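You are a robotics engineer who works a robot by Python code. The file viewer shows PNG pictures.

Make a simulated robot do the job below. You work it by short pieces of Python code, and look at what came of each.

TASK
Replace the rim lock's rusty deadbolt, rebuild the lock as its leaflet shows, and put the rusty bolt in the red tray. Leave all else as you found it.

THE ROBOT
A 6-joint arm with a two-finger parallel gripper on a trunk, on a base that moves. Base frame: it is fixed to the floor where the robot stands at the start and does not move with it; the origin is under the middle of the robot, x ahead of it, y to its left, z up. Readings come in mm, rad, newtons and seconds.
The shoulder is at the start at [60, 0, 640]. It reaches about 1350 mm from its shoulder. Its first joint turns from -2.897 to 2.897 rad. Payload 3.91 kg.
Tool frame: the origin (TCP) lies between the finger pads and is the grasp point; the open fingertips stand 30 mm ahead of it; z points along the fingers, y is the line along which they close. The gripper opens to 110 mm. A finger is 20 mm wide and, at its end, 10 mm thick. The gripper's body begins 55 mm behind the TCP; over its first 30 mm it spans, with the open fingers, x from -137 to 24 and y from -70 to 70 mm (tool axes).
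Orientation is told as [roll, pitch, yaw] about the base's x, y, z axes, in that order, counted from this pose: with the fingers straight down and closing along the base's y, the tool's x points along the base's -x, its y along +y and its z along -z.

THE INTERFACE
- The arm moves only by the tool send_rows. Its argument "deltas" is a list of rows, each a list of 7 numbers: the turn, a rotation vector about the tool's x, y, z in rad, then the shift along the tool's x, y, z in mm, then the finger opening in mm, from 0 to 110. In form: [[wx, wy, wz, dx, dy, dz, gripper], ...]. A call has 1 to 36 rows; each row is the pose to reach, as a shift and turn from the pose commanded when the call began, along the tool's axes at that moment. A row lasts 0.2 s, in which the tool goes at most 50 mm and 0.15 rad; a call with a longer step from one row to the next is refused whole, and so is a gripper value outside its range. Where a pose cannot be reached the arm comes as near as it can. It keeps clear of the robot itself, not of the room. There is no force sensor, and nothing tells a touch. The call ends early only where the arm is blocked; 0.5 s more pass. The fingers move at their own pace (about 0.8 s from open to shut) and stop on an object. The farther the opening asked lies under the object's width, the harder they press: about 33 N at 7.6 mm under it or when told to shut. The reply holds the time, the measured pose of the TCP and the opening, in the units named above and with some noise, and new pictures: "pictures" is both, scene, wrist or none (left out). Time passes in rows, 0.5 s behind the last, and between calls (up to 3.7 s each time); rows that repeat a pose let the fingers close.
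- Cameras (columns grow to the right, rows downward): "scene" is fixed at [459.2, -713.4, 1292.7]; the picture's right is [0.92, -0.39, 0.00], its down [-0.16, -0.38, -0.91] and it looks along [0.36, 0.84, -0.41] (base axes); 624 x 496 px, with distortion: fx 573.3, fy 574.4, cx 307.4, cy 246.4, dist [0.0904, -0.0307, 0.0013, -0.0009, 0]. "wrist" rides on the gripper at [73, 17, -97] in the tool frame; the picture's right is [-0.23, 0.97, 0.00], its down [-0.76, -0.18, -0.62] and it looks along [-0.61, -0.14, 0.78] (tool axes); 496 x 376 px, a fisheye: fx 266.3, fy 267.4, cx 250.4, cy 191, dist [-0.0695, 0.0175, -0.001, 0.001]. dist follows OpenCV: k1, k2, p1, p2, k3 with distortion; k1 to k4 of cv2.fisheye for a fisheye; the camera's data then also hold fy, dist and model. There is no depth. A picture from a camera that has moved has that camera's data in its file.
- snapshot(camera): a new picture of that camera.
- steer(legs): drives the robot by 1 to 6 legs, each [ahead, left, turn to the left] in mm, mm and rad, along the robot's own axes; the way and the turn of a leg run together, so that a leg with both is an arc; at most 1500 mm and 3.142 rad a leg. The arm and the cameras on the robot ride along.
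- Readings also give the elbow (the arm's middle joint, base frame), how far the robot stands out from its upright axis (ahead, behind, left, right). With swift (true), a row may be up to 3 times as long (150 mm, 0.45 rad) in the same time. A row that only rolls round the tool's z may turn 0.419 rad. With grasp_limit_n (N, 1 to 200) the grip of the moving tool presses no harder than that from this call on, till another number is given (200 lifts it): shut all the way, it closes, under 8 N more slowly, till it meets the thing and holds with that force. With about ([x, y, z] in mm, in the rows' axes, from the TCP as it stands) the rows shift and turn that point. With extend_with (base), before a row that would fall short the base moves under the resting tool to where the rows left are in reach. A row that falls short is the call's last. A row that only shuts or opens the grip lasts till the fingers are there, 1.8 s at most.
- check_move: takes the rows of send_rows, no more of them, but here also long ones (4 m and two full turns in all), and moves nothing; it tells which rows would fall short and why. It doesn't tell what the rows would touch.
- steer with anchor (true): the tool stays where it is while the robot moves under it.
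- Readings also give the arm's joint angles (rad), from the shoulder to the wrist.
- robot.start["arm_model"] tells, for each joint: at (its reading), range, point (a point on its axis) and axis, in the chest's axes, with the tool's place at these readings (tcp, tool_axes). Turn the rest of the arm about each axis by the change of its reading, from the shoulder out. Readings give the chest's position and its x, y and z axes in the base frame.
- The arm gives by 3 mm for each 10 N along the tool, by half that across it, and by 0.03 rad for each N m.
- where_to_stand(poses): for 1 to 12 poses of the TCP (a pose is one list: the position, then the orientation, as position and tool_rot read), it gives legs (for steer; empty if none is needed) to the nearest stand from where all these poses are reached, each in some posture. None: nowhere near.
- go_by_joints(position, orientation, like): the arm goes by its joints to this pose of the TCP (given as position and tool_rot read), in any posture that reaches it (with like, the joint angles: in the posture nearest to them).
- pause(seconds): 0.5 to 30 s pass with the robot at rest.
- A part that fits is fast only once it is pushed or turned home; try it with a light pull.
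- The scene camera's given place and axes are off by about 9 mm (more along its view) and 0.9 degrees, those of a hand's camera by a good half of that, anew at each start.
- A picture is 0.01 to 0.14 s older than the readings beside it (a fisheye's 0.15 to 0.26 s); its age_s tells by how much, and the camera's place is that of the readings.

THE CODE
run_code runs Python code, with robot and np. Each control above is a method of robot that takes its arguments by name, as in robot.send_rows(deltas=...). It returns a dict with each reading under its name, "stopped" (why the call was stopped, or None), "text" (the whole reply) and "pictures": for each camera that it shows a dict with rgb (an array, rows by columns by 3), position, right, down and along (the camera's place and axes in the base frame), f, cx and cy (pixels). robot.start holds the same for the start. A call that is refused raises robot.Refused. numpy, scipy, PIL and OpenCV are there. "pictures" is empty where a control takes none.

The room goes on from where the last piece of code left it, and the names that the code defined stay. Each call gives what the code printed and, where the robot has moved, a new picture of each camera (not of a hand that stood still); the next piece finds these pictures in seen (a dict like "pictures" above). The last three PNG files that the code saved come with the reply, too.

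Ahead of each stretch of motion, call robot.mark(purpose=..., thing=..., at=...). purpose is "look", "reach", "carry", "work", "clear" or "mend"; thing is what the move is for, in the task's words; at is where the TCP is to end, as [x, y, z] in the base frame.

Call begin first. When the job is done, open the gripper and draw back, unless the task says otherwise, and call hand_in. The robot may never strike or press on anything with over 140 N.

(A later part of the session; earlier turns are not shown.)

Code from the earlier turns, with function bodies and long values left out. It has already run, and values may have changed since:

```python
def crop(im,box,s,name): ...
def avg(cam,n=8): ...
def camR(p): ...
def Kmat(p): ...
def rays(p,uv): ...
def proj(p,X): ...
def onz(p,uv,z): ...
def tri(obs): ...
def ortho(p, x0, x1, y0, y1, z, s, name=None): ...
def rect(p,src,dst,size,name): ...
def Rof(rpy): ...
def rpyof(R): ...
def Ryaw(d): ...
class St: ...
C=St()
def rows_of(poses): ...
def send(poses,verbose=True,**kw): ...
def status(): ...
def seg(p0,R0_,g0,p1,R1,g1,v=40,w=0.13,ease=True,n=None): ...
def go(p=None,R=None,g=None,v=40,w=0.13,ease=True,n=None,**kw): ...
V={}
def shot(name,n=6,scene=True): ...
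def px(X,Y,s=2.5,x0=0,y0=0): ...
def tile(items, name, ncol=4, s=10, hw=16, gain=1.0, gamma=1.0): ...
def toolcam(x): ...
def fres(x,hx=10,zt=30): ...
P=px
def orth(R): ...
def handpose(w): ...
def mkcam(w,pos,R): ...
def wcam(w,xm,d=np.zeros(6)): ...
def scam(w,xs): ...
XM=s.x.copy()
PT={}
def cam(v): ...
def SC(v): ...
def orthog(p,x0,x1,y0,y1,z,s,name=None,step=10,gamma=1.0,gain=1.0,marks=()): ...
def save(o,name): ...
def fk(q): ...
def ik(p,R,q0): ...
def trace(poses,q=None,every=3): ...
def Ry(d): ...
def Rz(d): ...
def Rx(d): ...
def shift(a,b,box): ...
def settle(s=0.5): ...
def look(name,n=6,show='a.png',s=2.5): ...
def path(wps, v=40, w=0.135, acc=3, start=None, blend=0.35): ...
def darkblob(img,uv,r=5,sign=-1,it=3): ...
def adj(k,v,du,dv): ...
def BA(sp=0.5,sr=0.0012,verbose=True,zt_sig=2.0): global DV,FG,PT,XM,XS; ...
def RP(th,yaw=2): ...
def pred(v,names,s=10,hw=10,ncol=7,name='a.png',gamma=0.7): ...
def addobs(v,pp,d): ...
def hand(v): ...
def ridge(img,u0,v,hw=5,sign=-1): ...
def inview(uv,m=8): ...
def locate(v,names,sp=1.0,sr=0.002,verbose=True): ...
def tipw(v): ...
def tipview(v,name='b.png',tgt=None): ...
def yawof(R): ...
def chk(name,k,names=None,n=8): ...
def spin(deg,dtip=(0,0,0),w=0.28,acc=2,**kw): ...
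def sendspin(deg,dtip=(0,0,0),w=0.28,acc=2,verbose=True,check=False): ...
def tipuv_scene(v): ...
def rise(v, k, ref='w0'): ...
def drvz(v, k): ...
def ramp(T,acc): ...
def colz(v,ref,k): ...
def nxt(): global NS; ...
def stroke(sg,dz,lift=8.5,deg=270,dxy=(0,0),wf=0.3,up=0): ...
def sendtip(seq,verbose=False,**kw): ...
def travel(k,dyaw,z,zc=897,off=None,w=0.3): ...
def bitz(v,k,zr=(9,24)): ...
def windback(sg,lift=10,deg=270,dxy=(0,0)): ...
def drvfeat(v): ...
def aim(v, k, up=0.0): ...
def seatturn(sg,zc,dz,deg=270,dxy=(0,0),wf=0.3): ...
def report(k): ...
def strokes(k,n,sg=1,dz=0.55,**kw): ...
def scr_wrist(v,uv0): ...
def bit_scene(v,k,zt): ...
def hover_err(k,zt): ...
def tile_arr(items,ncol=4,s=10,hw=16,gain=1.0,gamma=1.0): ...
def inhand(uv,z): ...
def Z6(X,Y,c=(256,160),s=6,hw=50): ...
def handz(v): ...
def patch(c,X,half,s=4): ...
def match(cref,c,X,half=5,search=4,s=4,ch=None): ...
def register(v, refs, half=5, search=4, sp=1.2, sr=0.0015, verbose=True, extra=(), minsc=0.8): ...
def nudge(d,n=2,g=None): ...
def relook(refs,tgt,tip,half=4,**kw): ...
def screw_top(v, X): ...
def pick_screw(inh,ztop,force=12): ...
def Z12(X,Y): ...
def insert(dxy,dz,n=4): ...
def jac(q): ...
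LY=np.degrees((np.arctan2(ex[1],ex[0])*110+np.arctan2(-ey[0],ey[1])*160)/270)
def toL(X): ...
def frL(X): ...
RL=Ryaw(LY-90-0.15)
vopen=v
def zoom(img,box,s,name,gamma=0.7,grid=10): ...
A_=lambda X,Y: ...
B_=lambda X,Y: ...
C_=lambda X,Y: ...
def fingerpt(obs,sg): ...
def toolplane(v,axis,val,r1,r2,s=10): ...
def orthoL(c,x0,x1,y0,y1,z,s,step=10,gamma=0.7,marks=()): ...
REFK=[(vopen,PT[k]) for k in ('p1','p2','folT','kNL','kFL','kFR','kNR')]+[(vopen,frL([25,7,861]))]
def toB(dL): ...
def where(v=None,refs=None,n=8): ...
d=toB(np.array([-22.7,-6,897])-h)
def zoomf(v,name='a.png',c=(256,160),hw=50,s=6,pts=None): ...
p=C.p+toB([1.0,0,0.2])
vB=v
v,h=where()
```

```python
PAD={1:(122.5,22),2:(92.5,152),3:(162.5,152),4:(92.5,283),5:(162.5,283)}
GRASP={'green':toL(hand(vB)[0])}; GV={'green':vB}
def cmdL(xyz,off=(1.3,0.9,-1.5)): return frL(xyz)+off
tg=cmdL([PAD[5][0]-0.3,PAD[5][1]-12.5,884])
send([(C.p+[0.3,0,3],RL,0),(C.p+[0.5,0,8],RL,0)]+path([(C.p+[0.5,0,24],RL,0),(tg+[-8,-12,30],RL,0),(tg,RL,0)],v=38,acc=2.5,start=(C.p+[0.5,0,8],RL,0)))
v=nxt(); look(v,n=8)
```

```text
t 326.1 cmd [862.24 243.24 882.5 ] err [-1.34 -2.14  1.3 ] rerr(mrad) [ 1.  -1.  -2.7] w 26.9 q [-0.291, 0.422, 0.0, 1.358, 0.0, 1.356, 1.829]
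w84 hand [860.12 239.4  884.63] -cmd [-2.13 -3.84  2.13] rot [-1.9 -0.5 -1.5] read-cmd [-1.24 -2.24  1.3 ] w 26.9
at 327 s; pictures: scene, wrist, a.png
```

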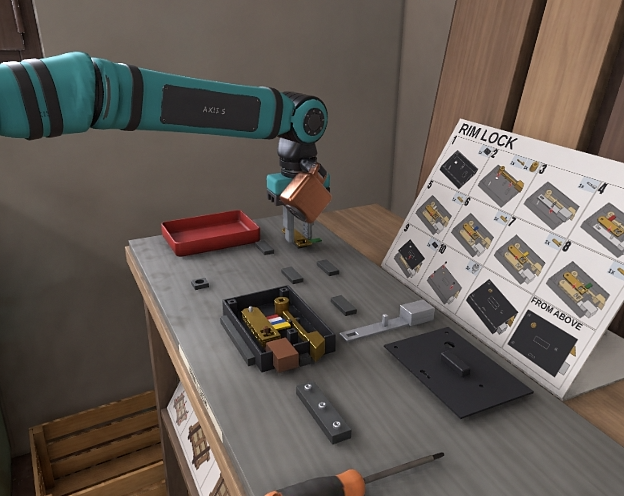

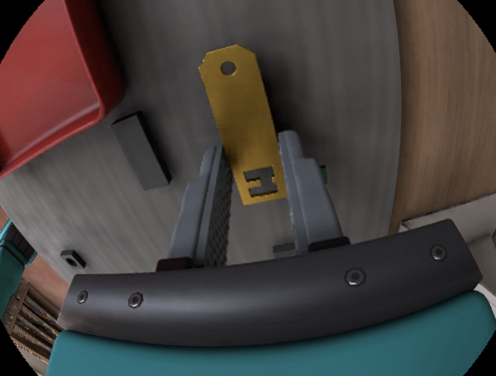

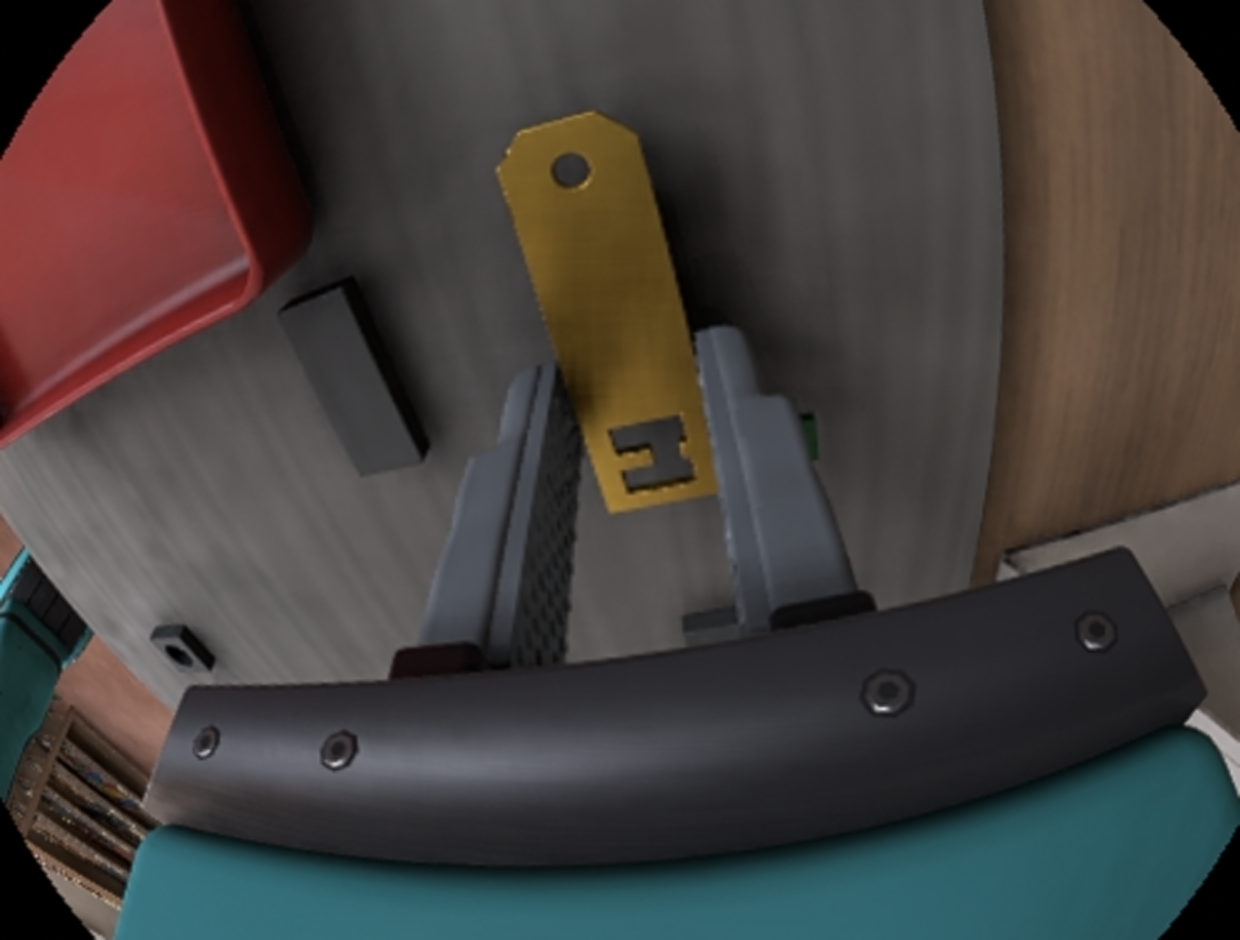

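```python
c=cam(v); print(toL(onz(c,[P(279,313),P(344,287),P(421,461),P(360,476)],847)), toL(hand(v)[0]))
X,e=tri([(c,P(421,461)),(SC('w0'),px(434,213,3.5,150,190))]); print(toL(X),e)
X,e=tri([(c,P(360,476)),(SC('w0'),px(401,217,3.5,150,190))]); print(toL(X),e)
X,e=tri([(cam(vopen),P(1066,276)),(SC('w0'),px(687,426,3.5,150,190))]); print(toL(X),e)
p=C.p+[0.3,2,-7.3]; send(seg(C.p,RL,0,p,RL,0,n=3)); send([(p,RL,36)])
v=nxt(); look(v,n=8,show=None); zoomf(v,hw=100,s=3,c=(256,135)); RESTV={'green':v}
```

```text
[[ 84.33 303.98 847.  ]
 [103.76 303.97 847.  ]
 [102.53 254.5  847.  ]
 [ 83.31 254.27 847.  ]] [161.26 267.59 884.63]
[102.33 254.   846.31] [array([0.3, 0. ]), array([-0.1, -0. ])]
[ 83.57 254.52 847.39] [array([-0., -0.]), array([0., 0.])]
[113.71  -4.53 848.01] [array([0.7, 0.2]), array([-0.3,  0.3])]
t 327.4 cmd [862.54 245.24 875.2 ] err [-2.24 -2.44  1.7 ] rerr(mrad) [-1.  -1.  -2.7] w 26.9 q [-0.297, 0.426, 0.0, 1.361, -0.002, 1.349, 1.834]
t 328.3 cmd [862.54 245.24 875.2 ] err [-1.74 -0.94 -0.9 ] rerr(mrad) [-4.   0.9 -2.7] w 35.9 q [-0.297, 0.428, 0.0, 1.365, -0.003, 1.347, 1.836]
w85 hand [860.73 242.92 876.95] -cmd [-1.81 -2.32  1.75] rot [-4.6  0.9 -0.9] read-cmd [-1.34 -1.04 -0.6 ] w 35.9
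at 329 s; pictures: scene, wrist, a.png
```

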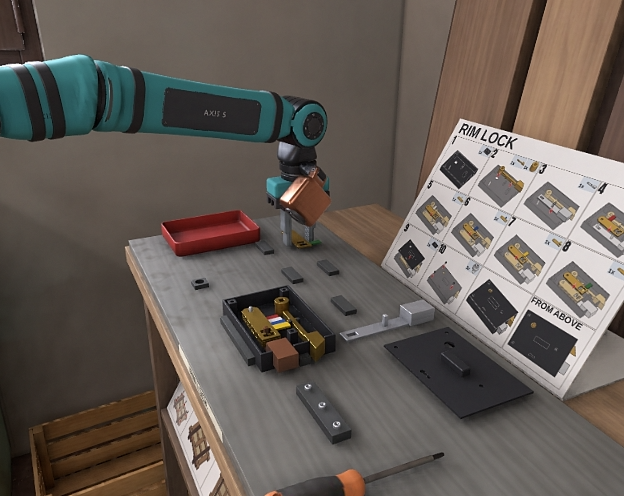

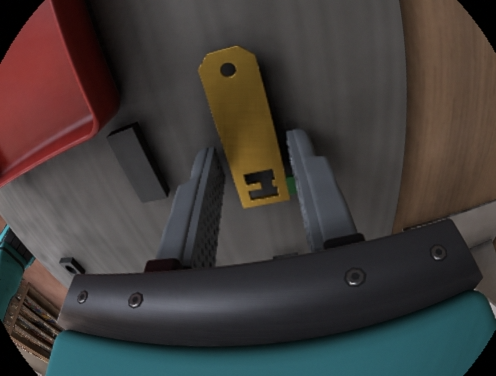

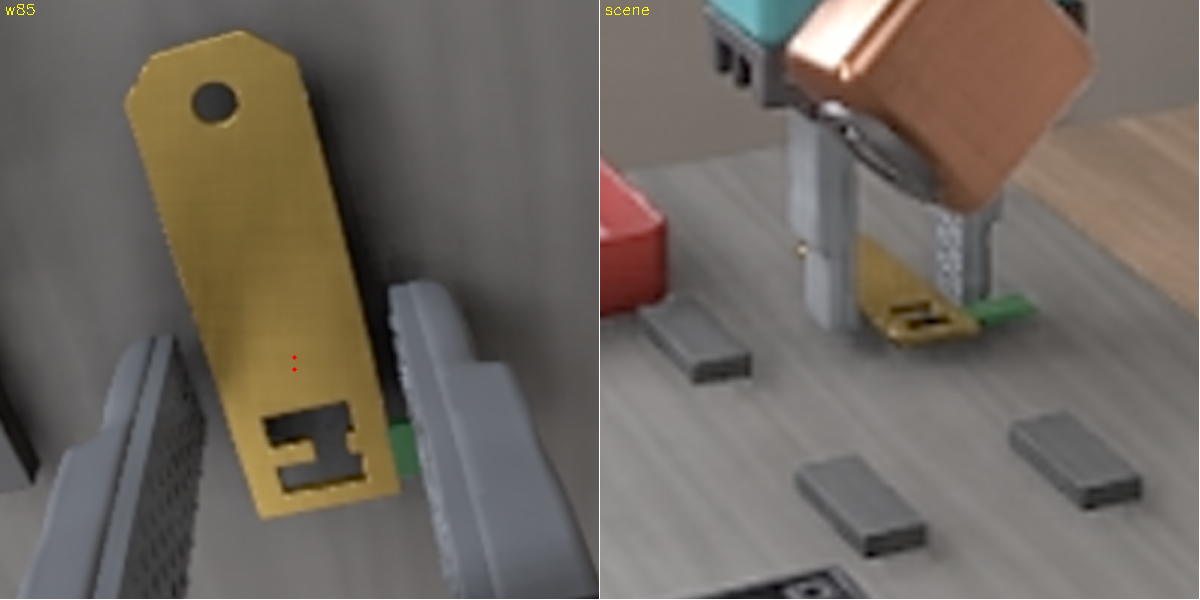

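```python
LEV={'green':(-6,860.1),'yellow':(6,857.1),'blue':(18.6,854.1),'white':(31,851.1),'red':(3,848.1)}
def approach(col):
    yc,zb=LEV[col]; robot.mark(purpose='reach',thing=col+' lever',at=frL([-22.7,yc,zb+30]).round().tolist())
    tg=cmdL([-22.7,yc,zb+38],(1.8,0.3,-1.2)); dirn=C.p-tg; dirn[2]=0; dirn/=np.linalg.norm(dirn)
    send(path([(C.p*[1,1,0]+[0,0,905],RL,C.g),(tg*[1,1,0]+dirn*18+[0,0,916],RL,33),(tg*[1,1,0]+[0,0,903],RL,33)],v=40,acc=2.5),verbose=False)
    v,h=where(); return v,h
def descend(col,h,extra=1.2):
    yc,zb=LEV[col]; d=toB([-22.7-h[0]+0.3,yc-h[1],zb+30-h[2]-extra]); n=int(np.ceil(abs(d[2])/4))+1
    send([(C.p+d*[min(1,2*s),min(1,2*s),s],RL,33) for s in ramp(n-1.5,1.5)],verbose=False); v,h=where(); return v,h
v,h=approach('yellow'); zoomf(v,'b.png',hw=100,s=3,c=(256,135))
if abs(h[0]+22.7)<2.5:
    v,h=descend('yellow',h); zoomf(v,hw=100,s=3,c=(256,135))
```

```text
w86 hand L [-21.34   6.25 907.01] yaw -0.17 read z 906.4 hand-cmd [-0.45 -0.    4.01] w 33.2
w87 hand L [-22.55   5.1  886.6 ] yaw -0.07 read z 885.8 hand-cmd [-0.57 -0.9   4.71] w 33.3
at 335 s; pictures: scene, wrist, b.png, a.png
```

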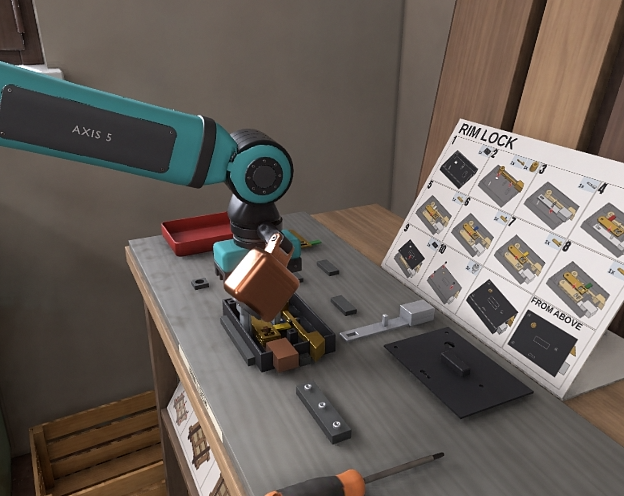

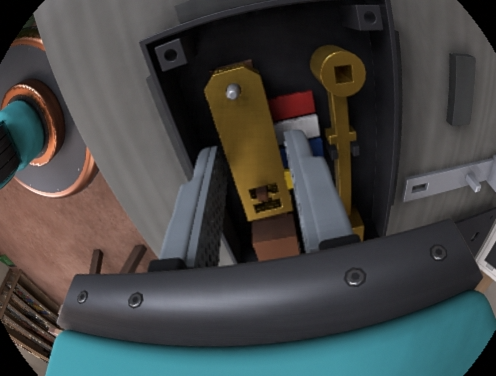

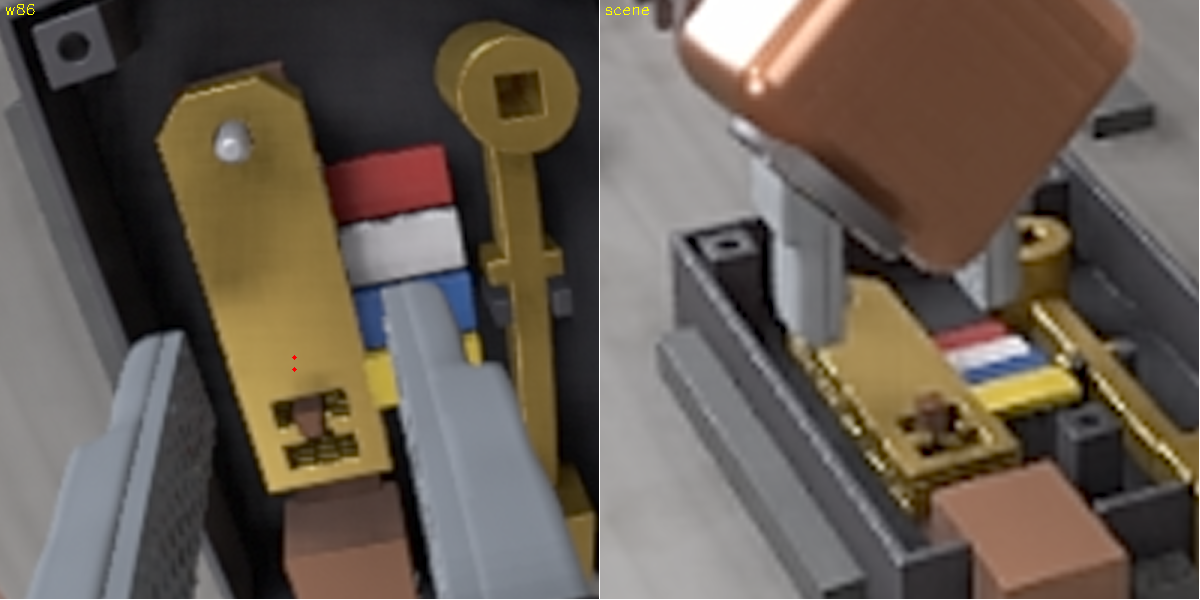

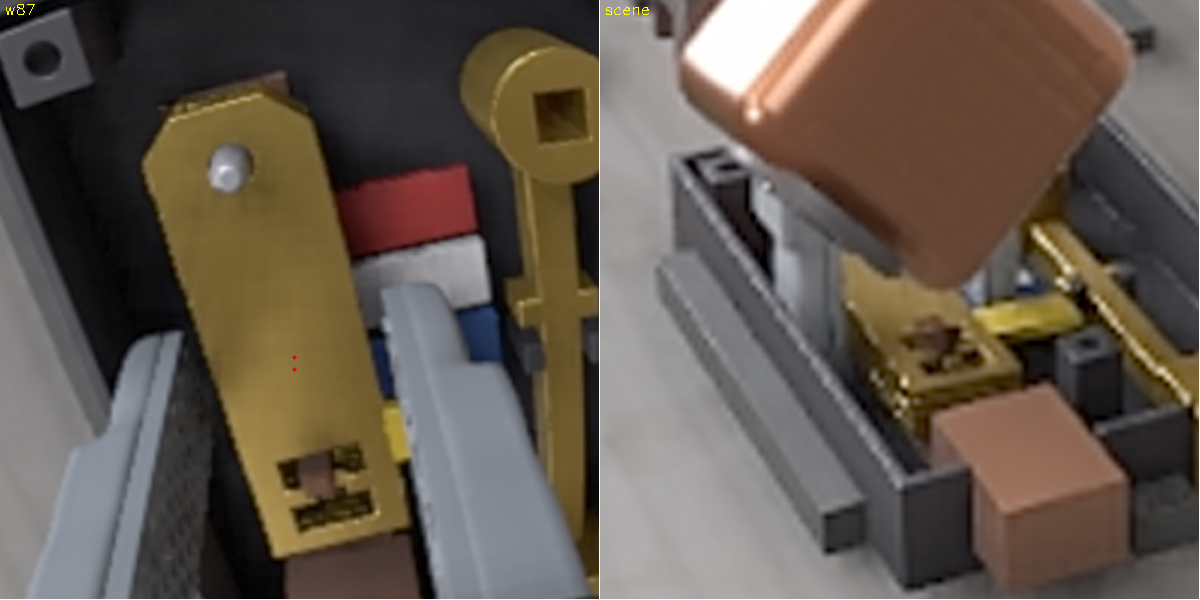

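```python
def griplift(col,h,ease=0.0):
    p=C.p+toB([np.clip(-22.8-h[0],-1,1),0,ease]); send([(p,RL,31),(p,RL,0)],grasp_limit_n=20,verbose=False)
    v,h=where(); GV[col]=v; GRASP[col]=h
    robot.mark(purpose='carry',thing=col+' lever',at=frL(DEST[col]).round().tolist())
    nudge([0.3,0,7],n=3); v2,h2=where()
    a=tile_arr([(V[x]['f32'],(256,135),x) for x in (v,v2)],s=3,hw=100,gamma=0.7); us=proj(SC(v2),frL([-15,-20,860]))[0]
    b=tile_arr([(V[x]['S']['f32'],tuple(us),x) for x in (v,v2)],s=10,hw=30,gamma=0.7); save(np.vstack([a,b]),'a.png'); return v2,h2
DEST={'yellow':[162.8,149+(6-7),877],'blue':[92.8,149+(18.6-7),877],'white':[123.3,20+(31-7),877],'red':[5,150,871]}
v,h=griplift('yellow',h,1.5)
```

```text
w88 hand L [-23.49   5.14 887.15] yaw -0.16 read z 887.2 hand-cmd [-1.26 -0.89  3.76] w 26.4
w89 hand L [-23.37   4.23 891.54] yaw -0.16 read z 891.9 hand-cmd [-1.4  -1.8   1.15] w 26.4
at 338 s; pictures: scene, wrist, a.png
```

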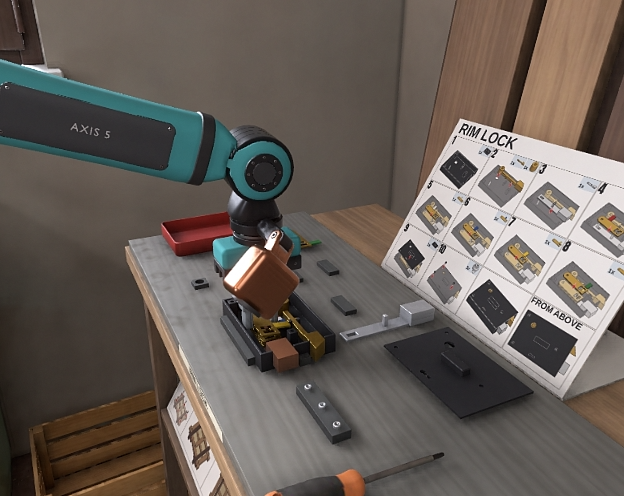

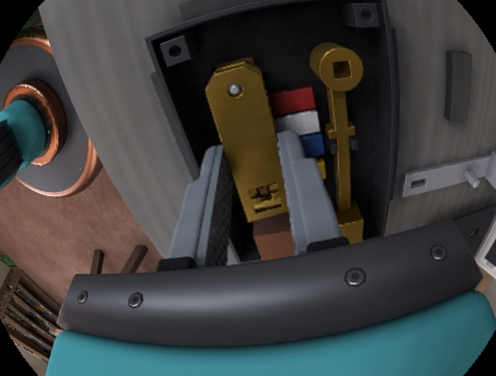

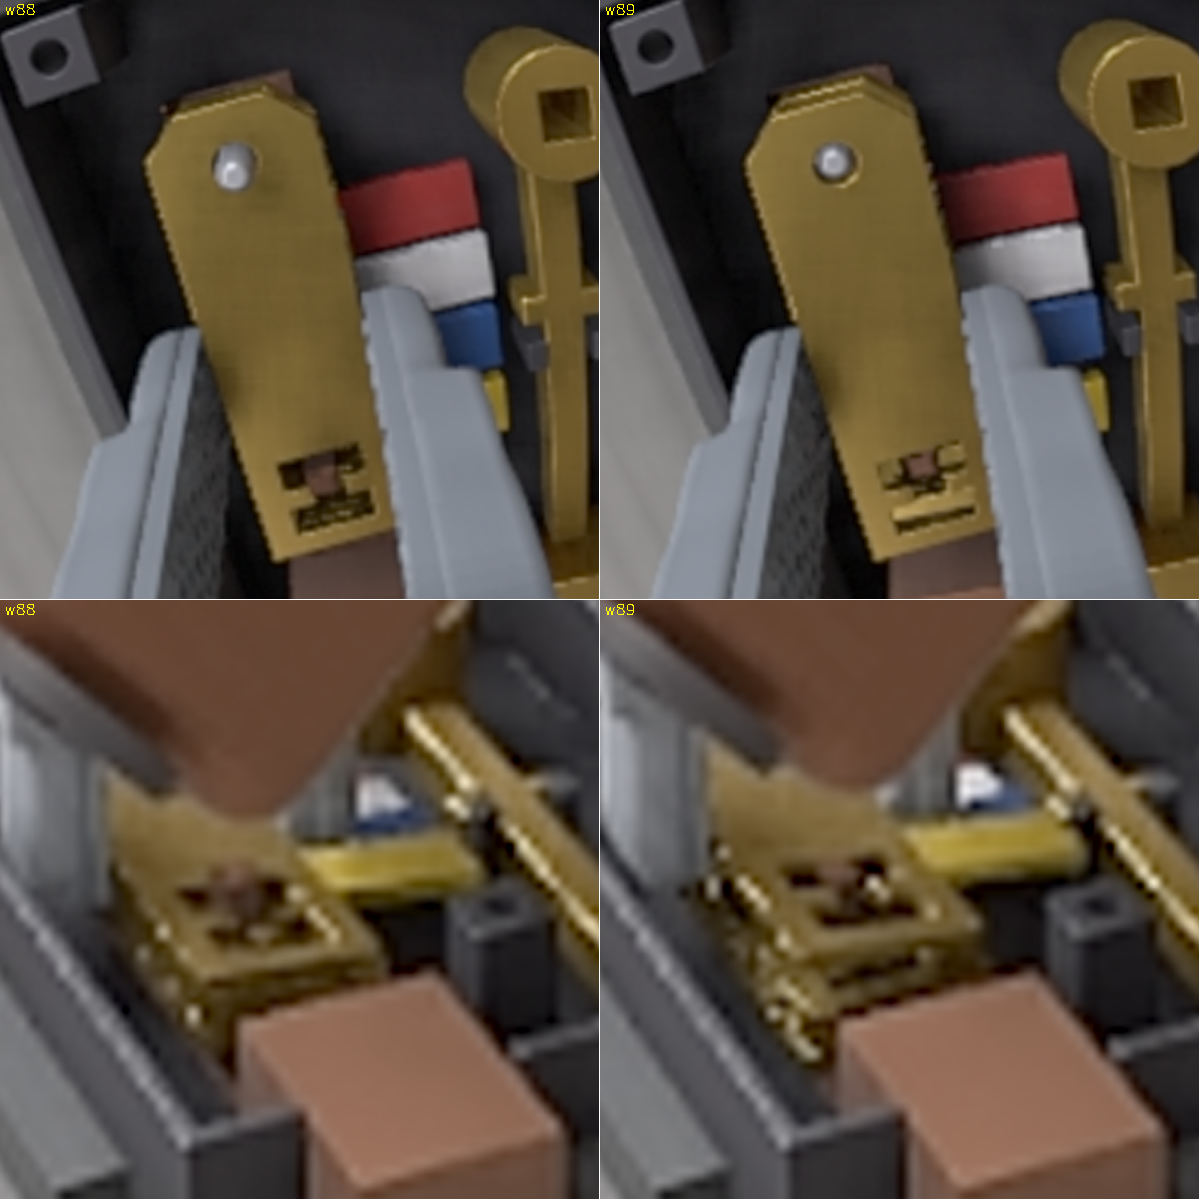

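```python
def carry_to_rest(col,show=True):
    D=np.array(DEST[col],float); tg=cmdL(D+[0,0,7],(1.5,1.5,-1.5)); dirn=tg-C.p; dirn[2]=0; dirn/=np.linalg.norm(dirn)
    z0=C.p[2]; up=[(np.array([C.p[0]+0.3,C.p[1]+0.4,z]),RL,0) for z in np.linspace(z0,901,int(np.ceil((901-z0)/3.5))+1)[1:]]
    send(up+path([(up[-1][0]+[0,0,14],RL,0),(tg*[1,1,0]-dirn*14+[0,0,914],RL,0),(tg,RL,0)],v=38,acc=2.5,start=up[-1]),verbose=False)
    v=nxt(); settle(); shot(v,6); h=toL(hand(v)[0]); print(v,'hover hand',h,'w',V[v]['gw']); return v,h
def set_down(col,h):
    D=np.array(DEST[col],float); d=toB([np.clip(D[0]-h[0],-2,2),0,D[2]-h[2]-0.8]); p=C.p+d
    send(seg(C.p,RL,0,p,RL,0,n=3)+[(p,RL,0),(p,RL,36)],verbose=False)
    v=nxt(); settle(); shot(v,8); RESTV[col]=v; print(v,'rest hand',toL(hand(v)[0]),C.last['position'][2]-C.p[2]); zoomf(v,hw=100,s=3,c=(256,135))
v,h=carry_to_rest('yellow'); zoomf(v,'b.png',hw=100,s=3,c=(256,135))
if V[v]['gw']>20: set_down('yellow',h)
```

```text
w90 hover hand [160.55 150.04 883.62] w 26.4
w91 rest hand [163.19 148.65 876.89] 1.0192000519328985
at 344 s; pictures: scene, wrist, b.png, a.png
```

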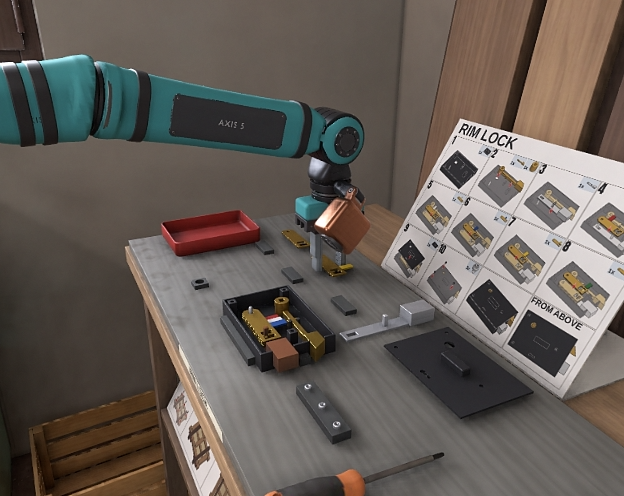

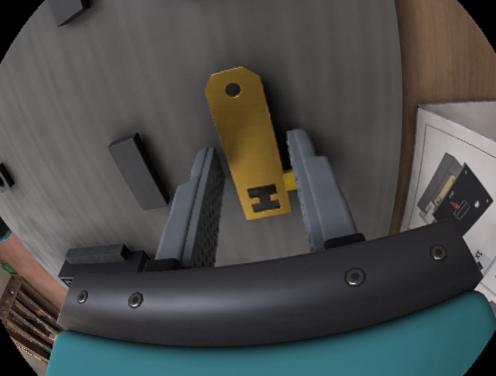

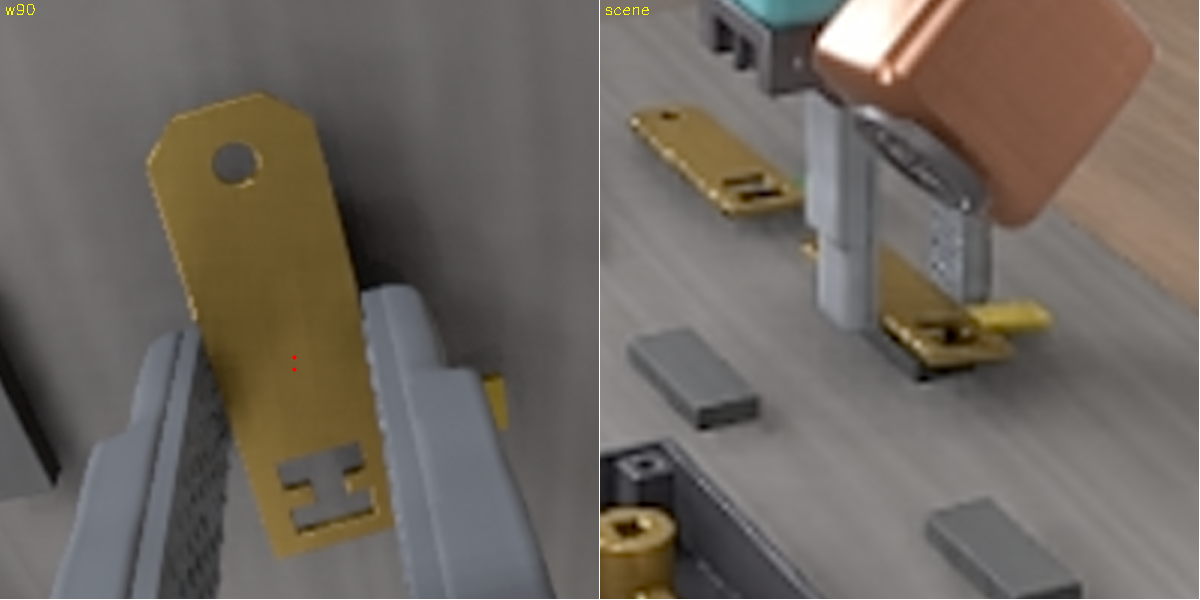

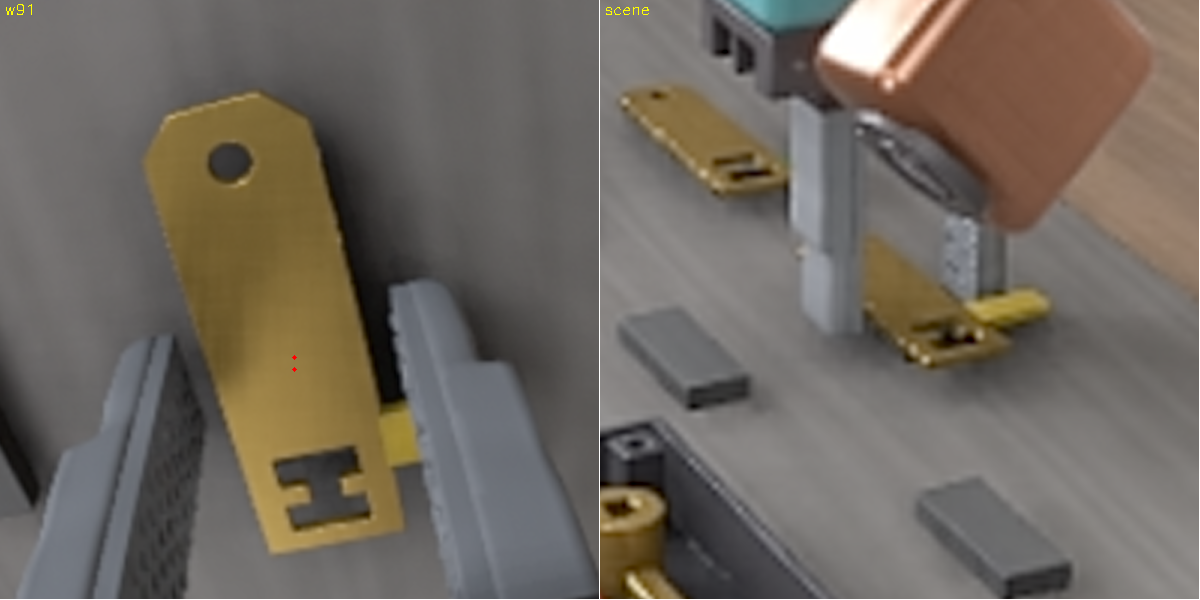

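```python
def approach(col):
    yc,zb=LEV[col]; robot.mark(purpose='reach',thing=col+' lever',at=frL([-22.7,yc,zb+30]).round().tolist())
    tg=cmdL([-22.7,yc,zb+38],(1.0,0.5,-1.2)); dirn=C.p-tg; dirn[2]=0; dirn/=np.linalg.norm(dirn)
    send(path([(C.p*[1,1,0]+[0,0,905],RL,C.g),(tg*[1,1,0]+dirn*18+[0,0,916],RL,33),(tg*[1,1,0]+[0,0,899.5],RL,33)],v=40,acc=2.5),verbose=False)
    v,h=where(); return v,h
def descend(col,h,over=2.3):
    yc,zb=LEV[col]; d=toB([-22.7-h[0]+0.3,yc-h[1],0]); d[2]=zb+30-over-C.p[2]; n=int(np.ceil(abs(d[2])/4))+1
    send([(C.p+d*[min(1,2*s),min(1,2*s),s],RL,33) for s in ramp(n-1.5,1.5)],verbose=False); v,h=where(); return v,h
v,h=approach('blue')
if abs(h[0]+22.7)<2.5:
    v,h=descend('blue',h); zoomf(v,hw=100,s=3,c=(256,135))
```

```text
w92 hand L [-22.34  19.97 901.27] yaw -0.1 read z 900.0 hand-cmd [-0.69  0.88  1.77] w 33.3
w93 hand L [-24.36  16.54 884.49] yaw -0.06 read z 884.0 hand-cmd [-2.57 -1.26  2.69] w 33.4
at 349 s; pictures: scene, wrist, a.png
```

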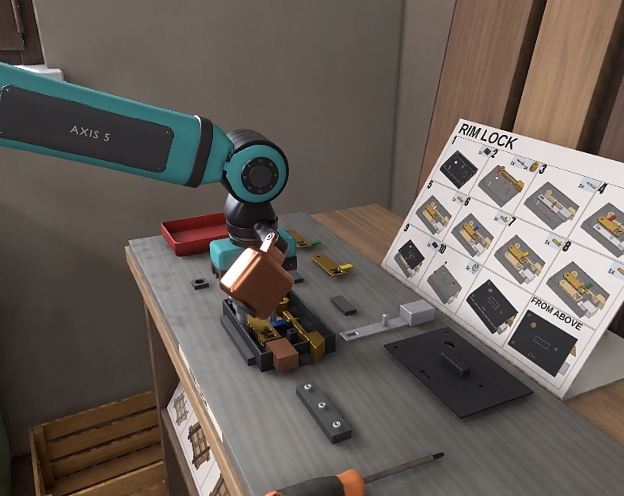

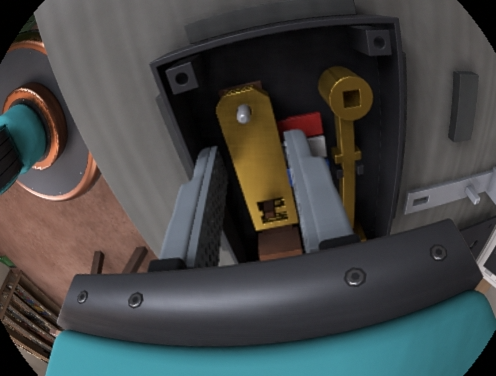

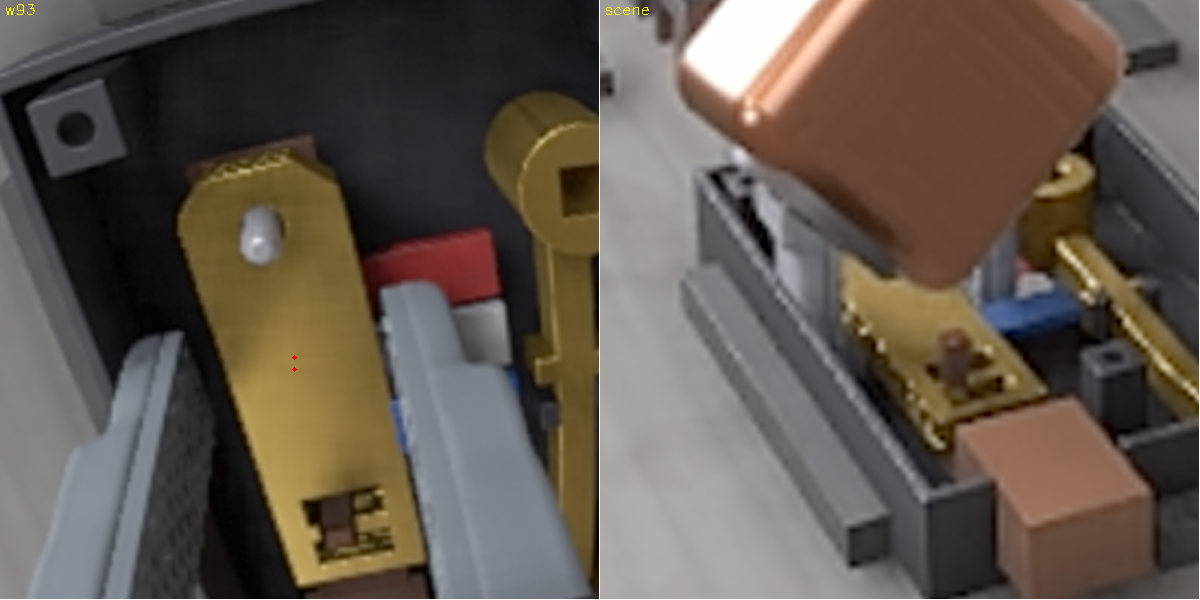

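```python
v,h=griplift('blue',h,0)
```

```text
w94 hand L [-23.3   16.09 884.51] yaw -0.01 read z 883.5 hand-cmd [-2.49 -1.7   2.71] w 25.9
w95 hand L [-22.72  16.78 889.1 ] yaw 0.06 read z 890.2 hand-cmd [-2.24 -0.99  0.3 ] w 25.9
at 352 s; pictures: scene, wrist, a.png
```

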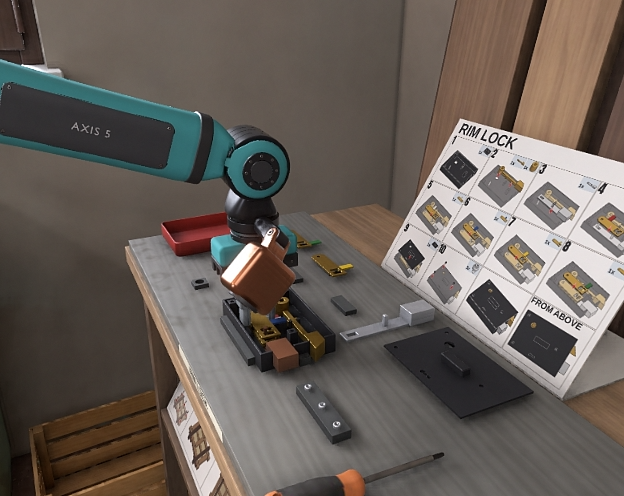

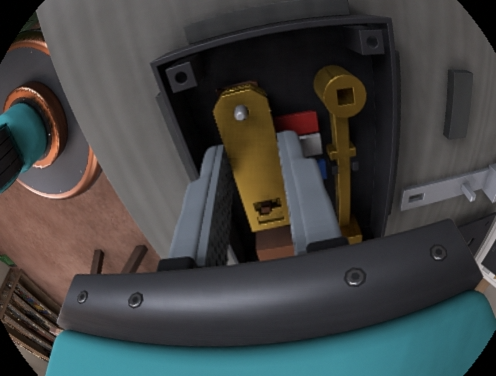

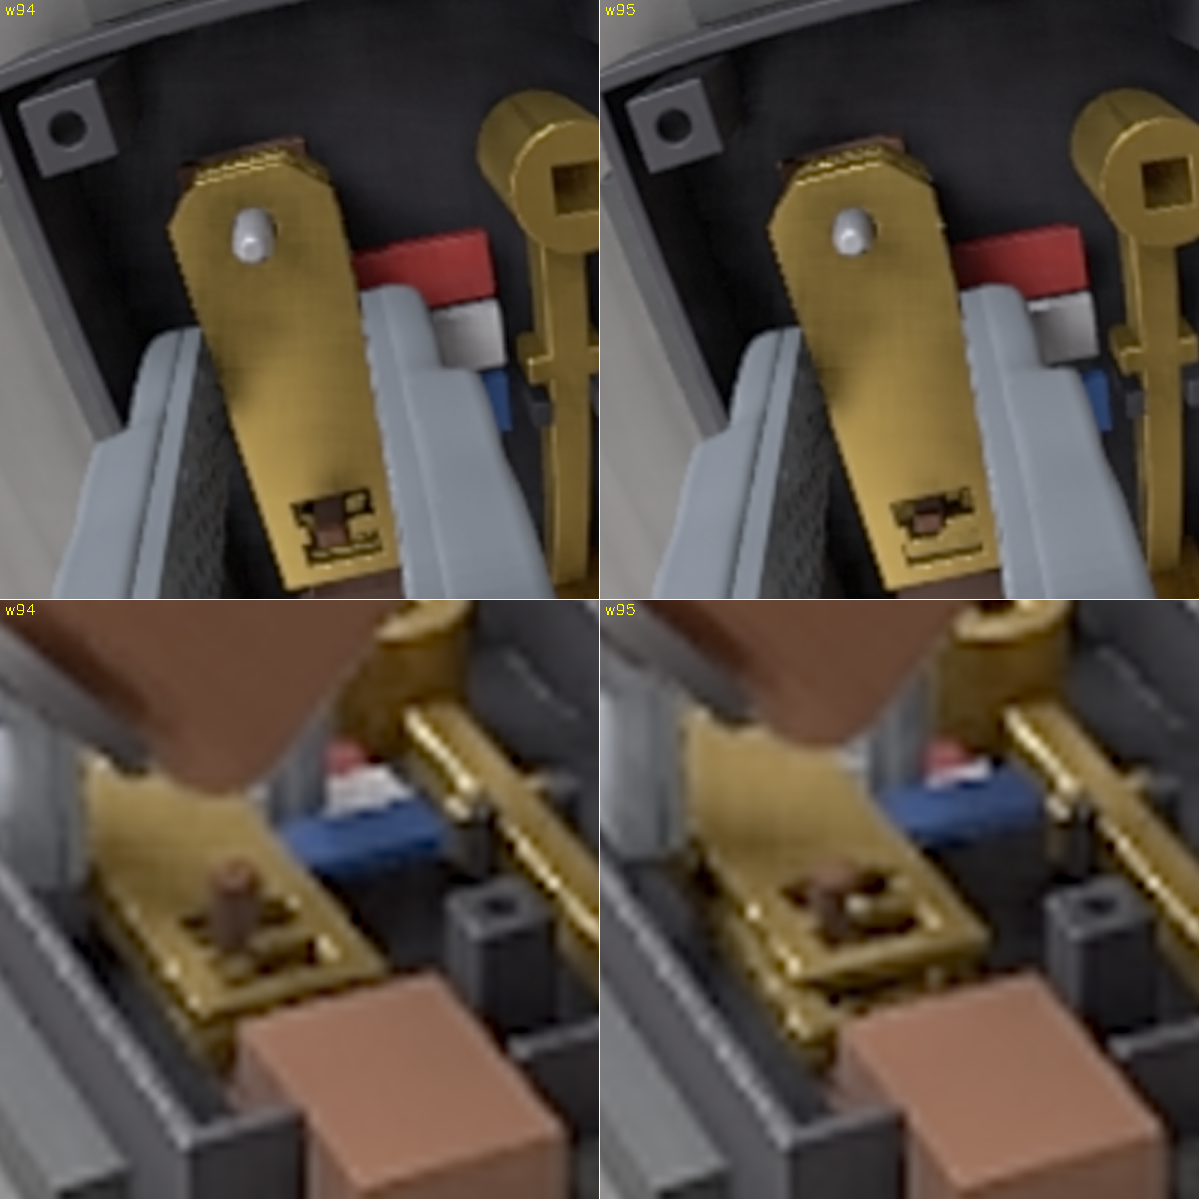

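```python
DEST['blue']=[93,149+(GRASP['blue'][1]-7),877]
v,h=carry_to_rest('blue'); zoomf(v,'b.png',hw=100,s=3,c=(256,135))
if V[v]['gw']>20: set_down('blue',h)
```

```text
w96 hover hand [ 92.85 159.39 883.83] w 25.9
w97 rest hand [ 93.29 159.42 875.58] 1.1342467785843837
at 358 s; pictures: scene, wrist, b.png, a.png
```

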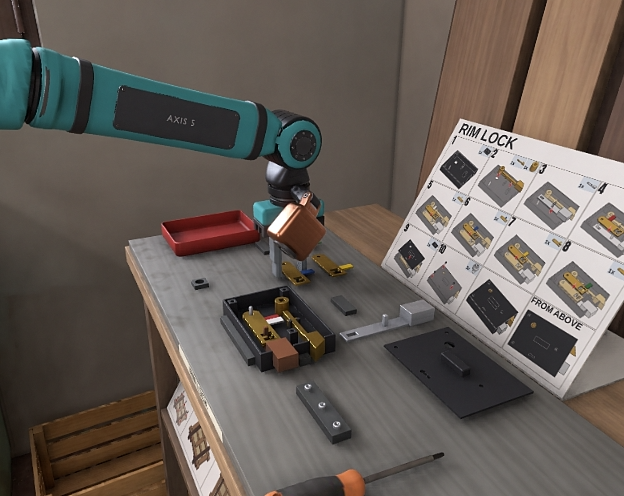

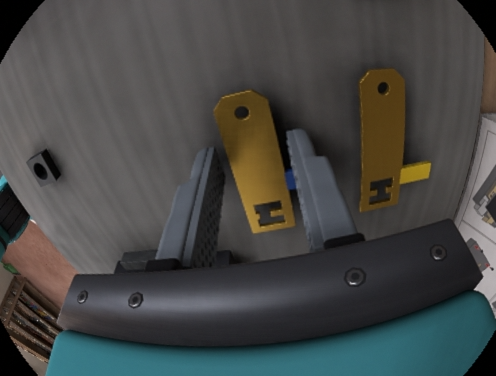

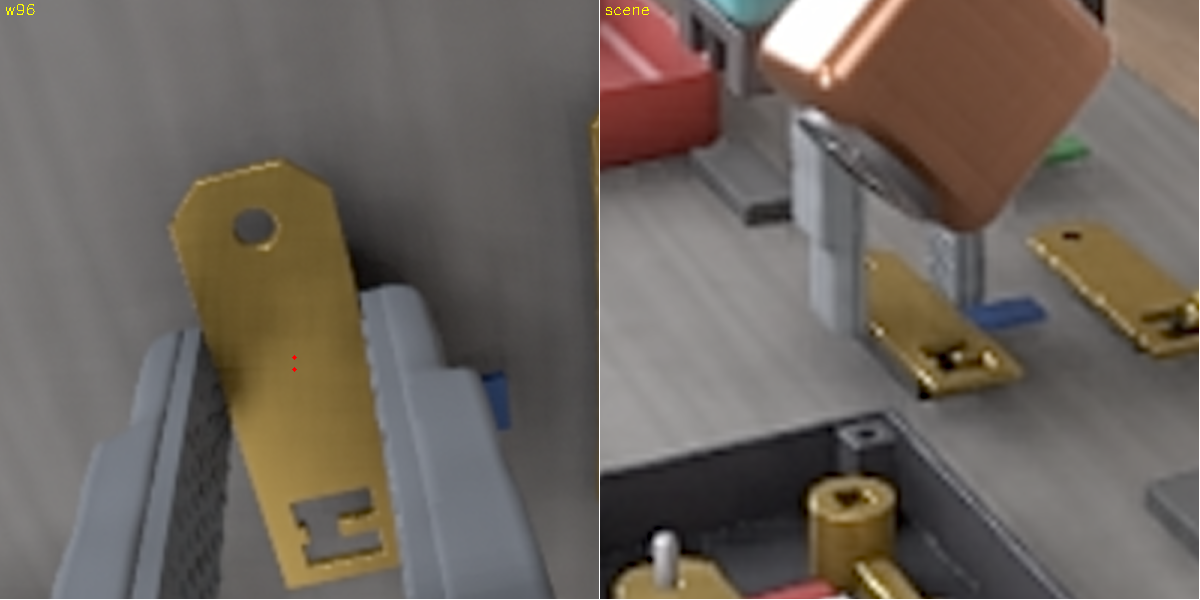

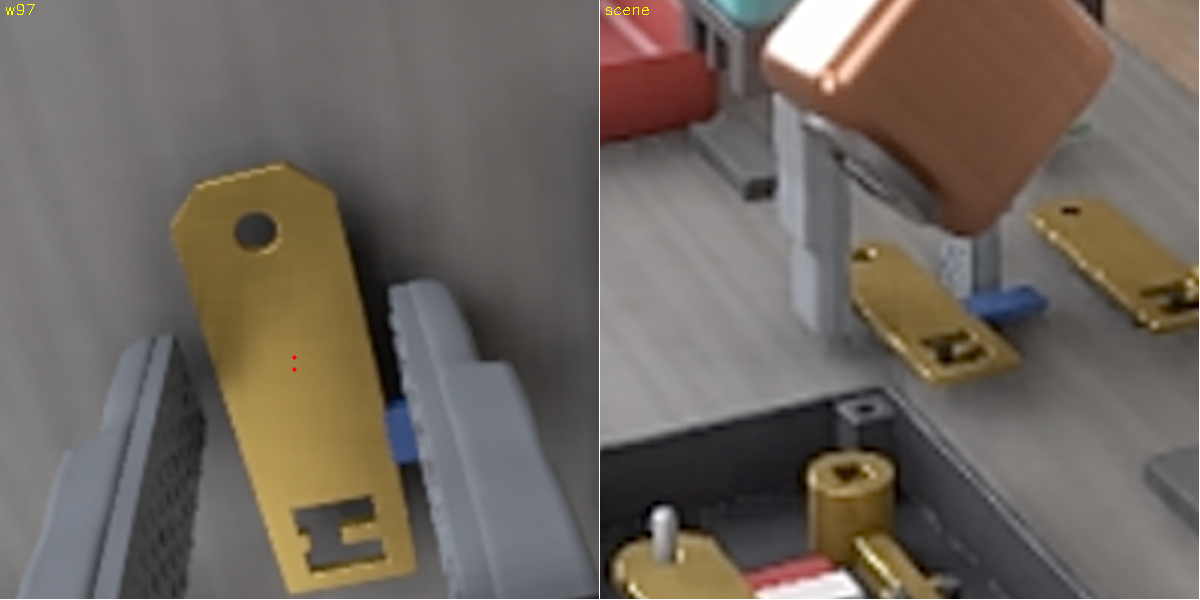

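```python
LEV['white']=(31,851.1)
v,h=approach('white')
if abs(h[0]+22.7)<2.5:
    v,h=descend('white',h); zoomf(v,hw=100,s=3,c=(256,150))
```

```text
w98 hand L [-24.23  31.12 901.96] yaw 0.07 read z 902.0 hand-cmd [-2.53 -0.43  2.46] w 32.8
w99 hand L [-22.76  29.52 881.34] yaw 0.06 read z 881.0 hand-cmd [-2.84 -1.93  2.54] w 32.8
at 363 s; pictures: scene, wrist, a.png
```

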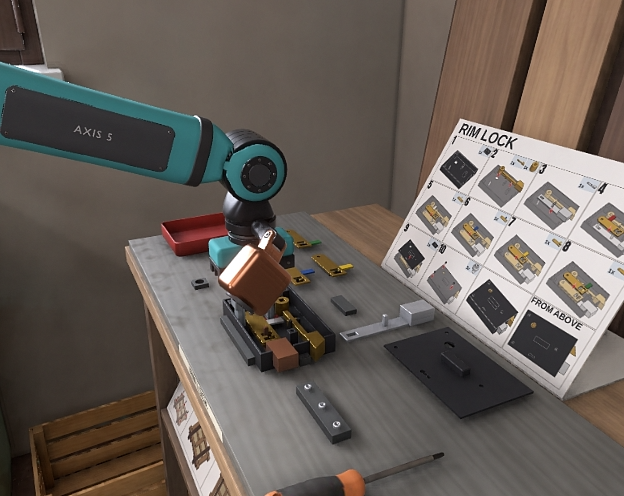

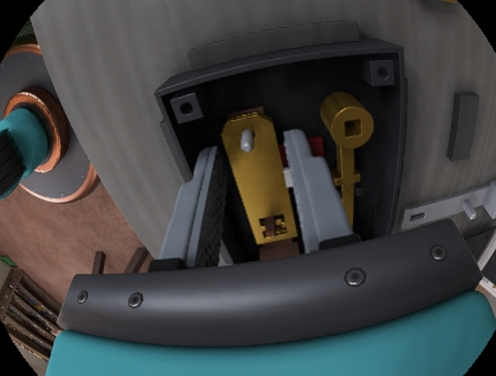

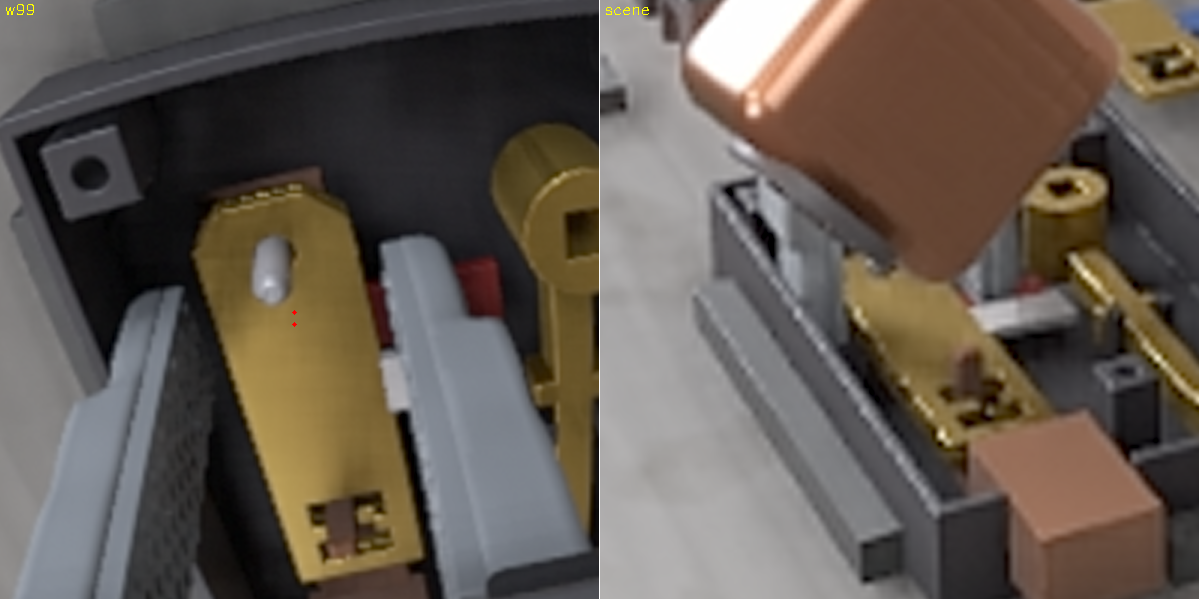

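```python
v,h=griplift('white',h,0)
```

```text
w100 hand L [-22.76  30.   881.6 ] yaw 0.09 read z 880.4 hand-cmd [-2.81 -1.44  2.8 ] w 25.7
w101 hand L [-22.63  29.9  886.9 ] yaw 0.17 read z 885.8 hand-cmd [-2.98 -1.54  1.1 ] w 25.7
at 366 s; pictures: scene, wrist, a.png
```

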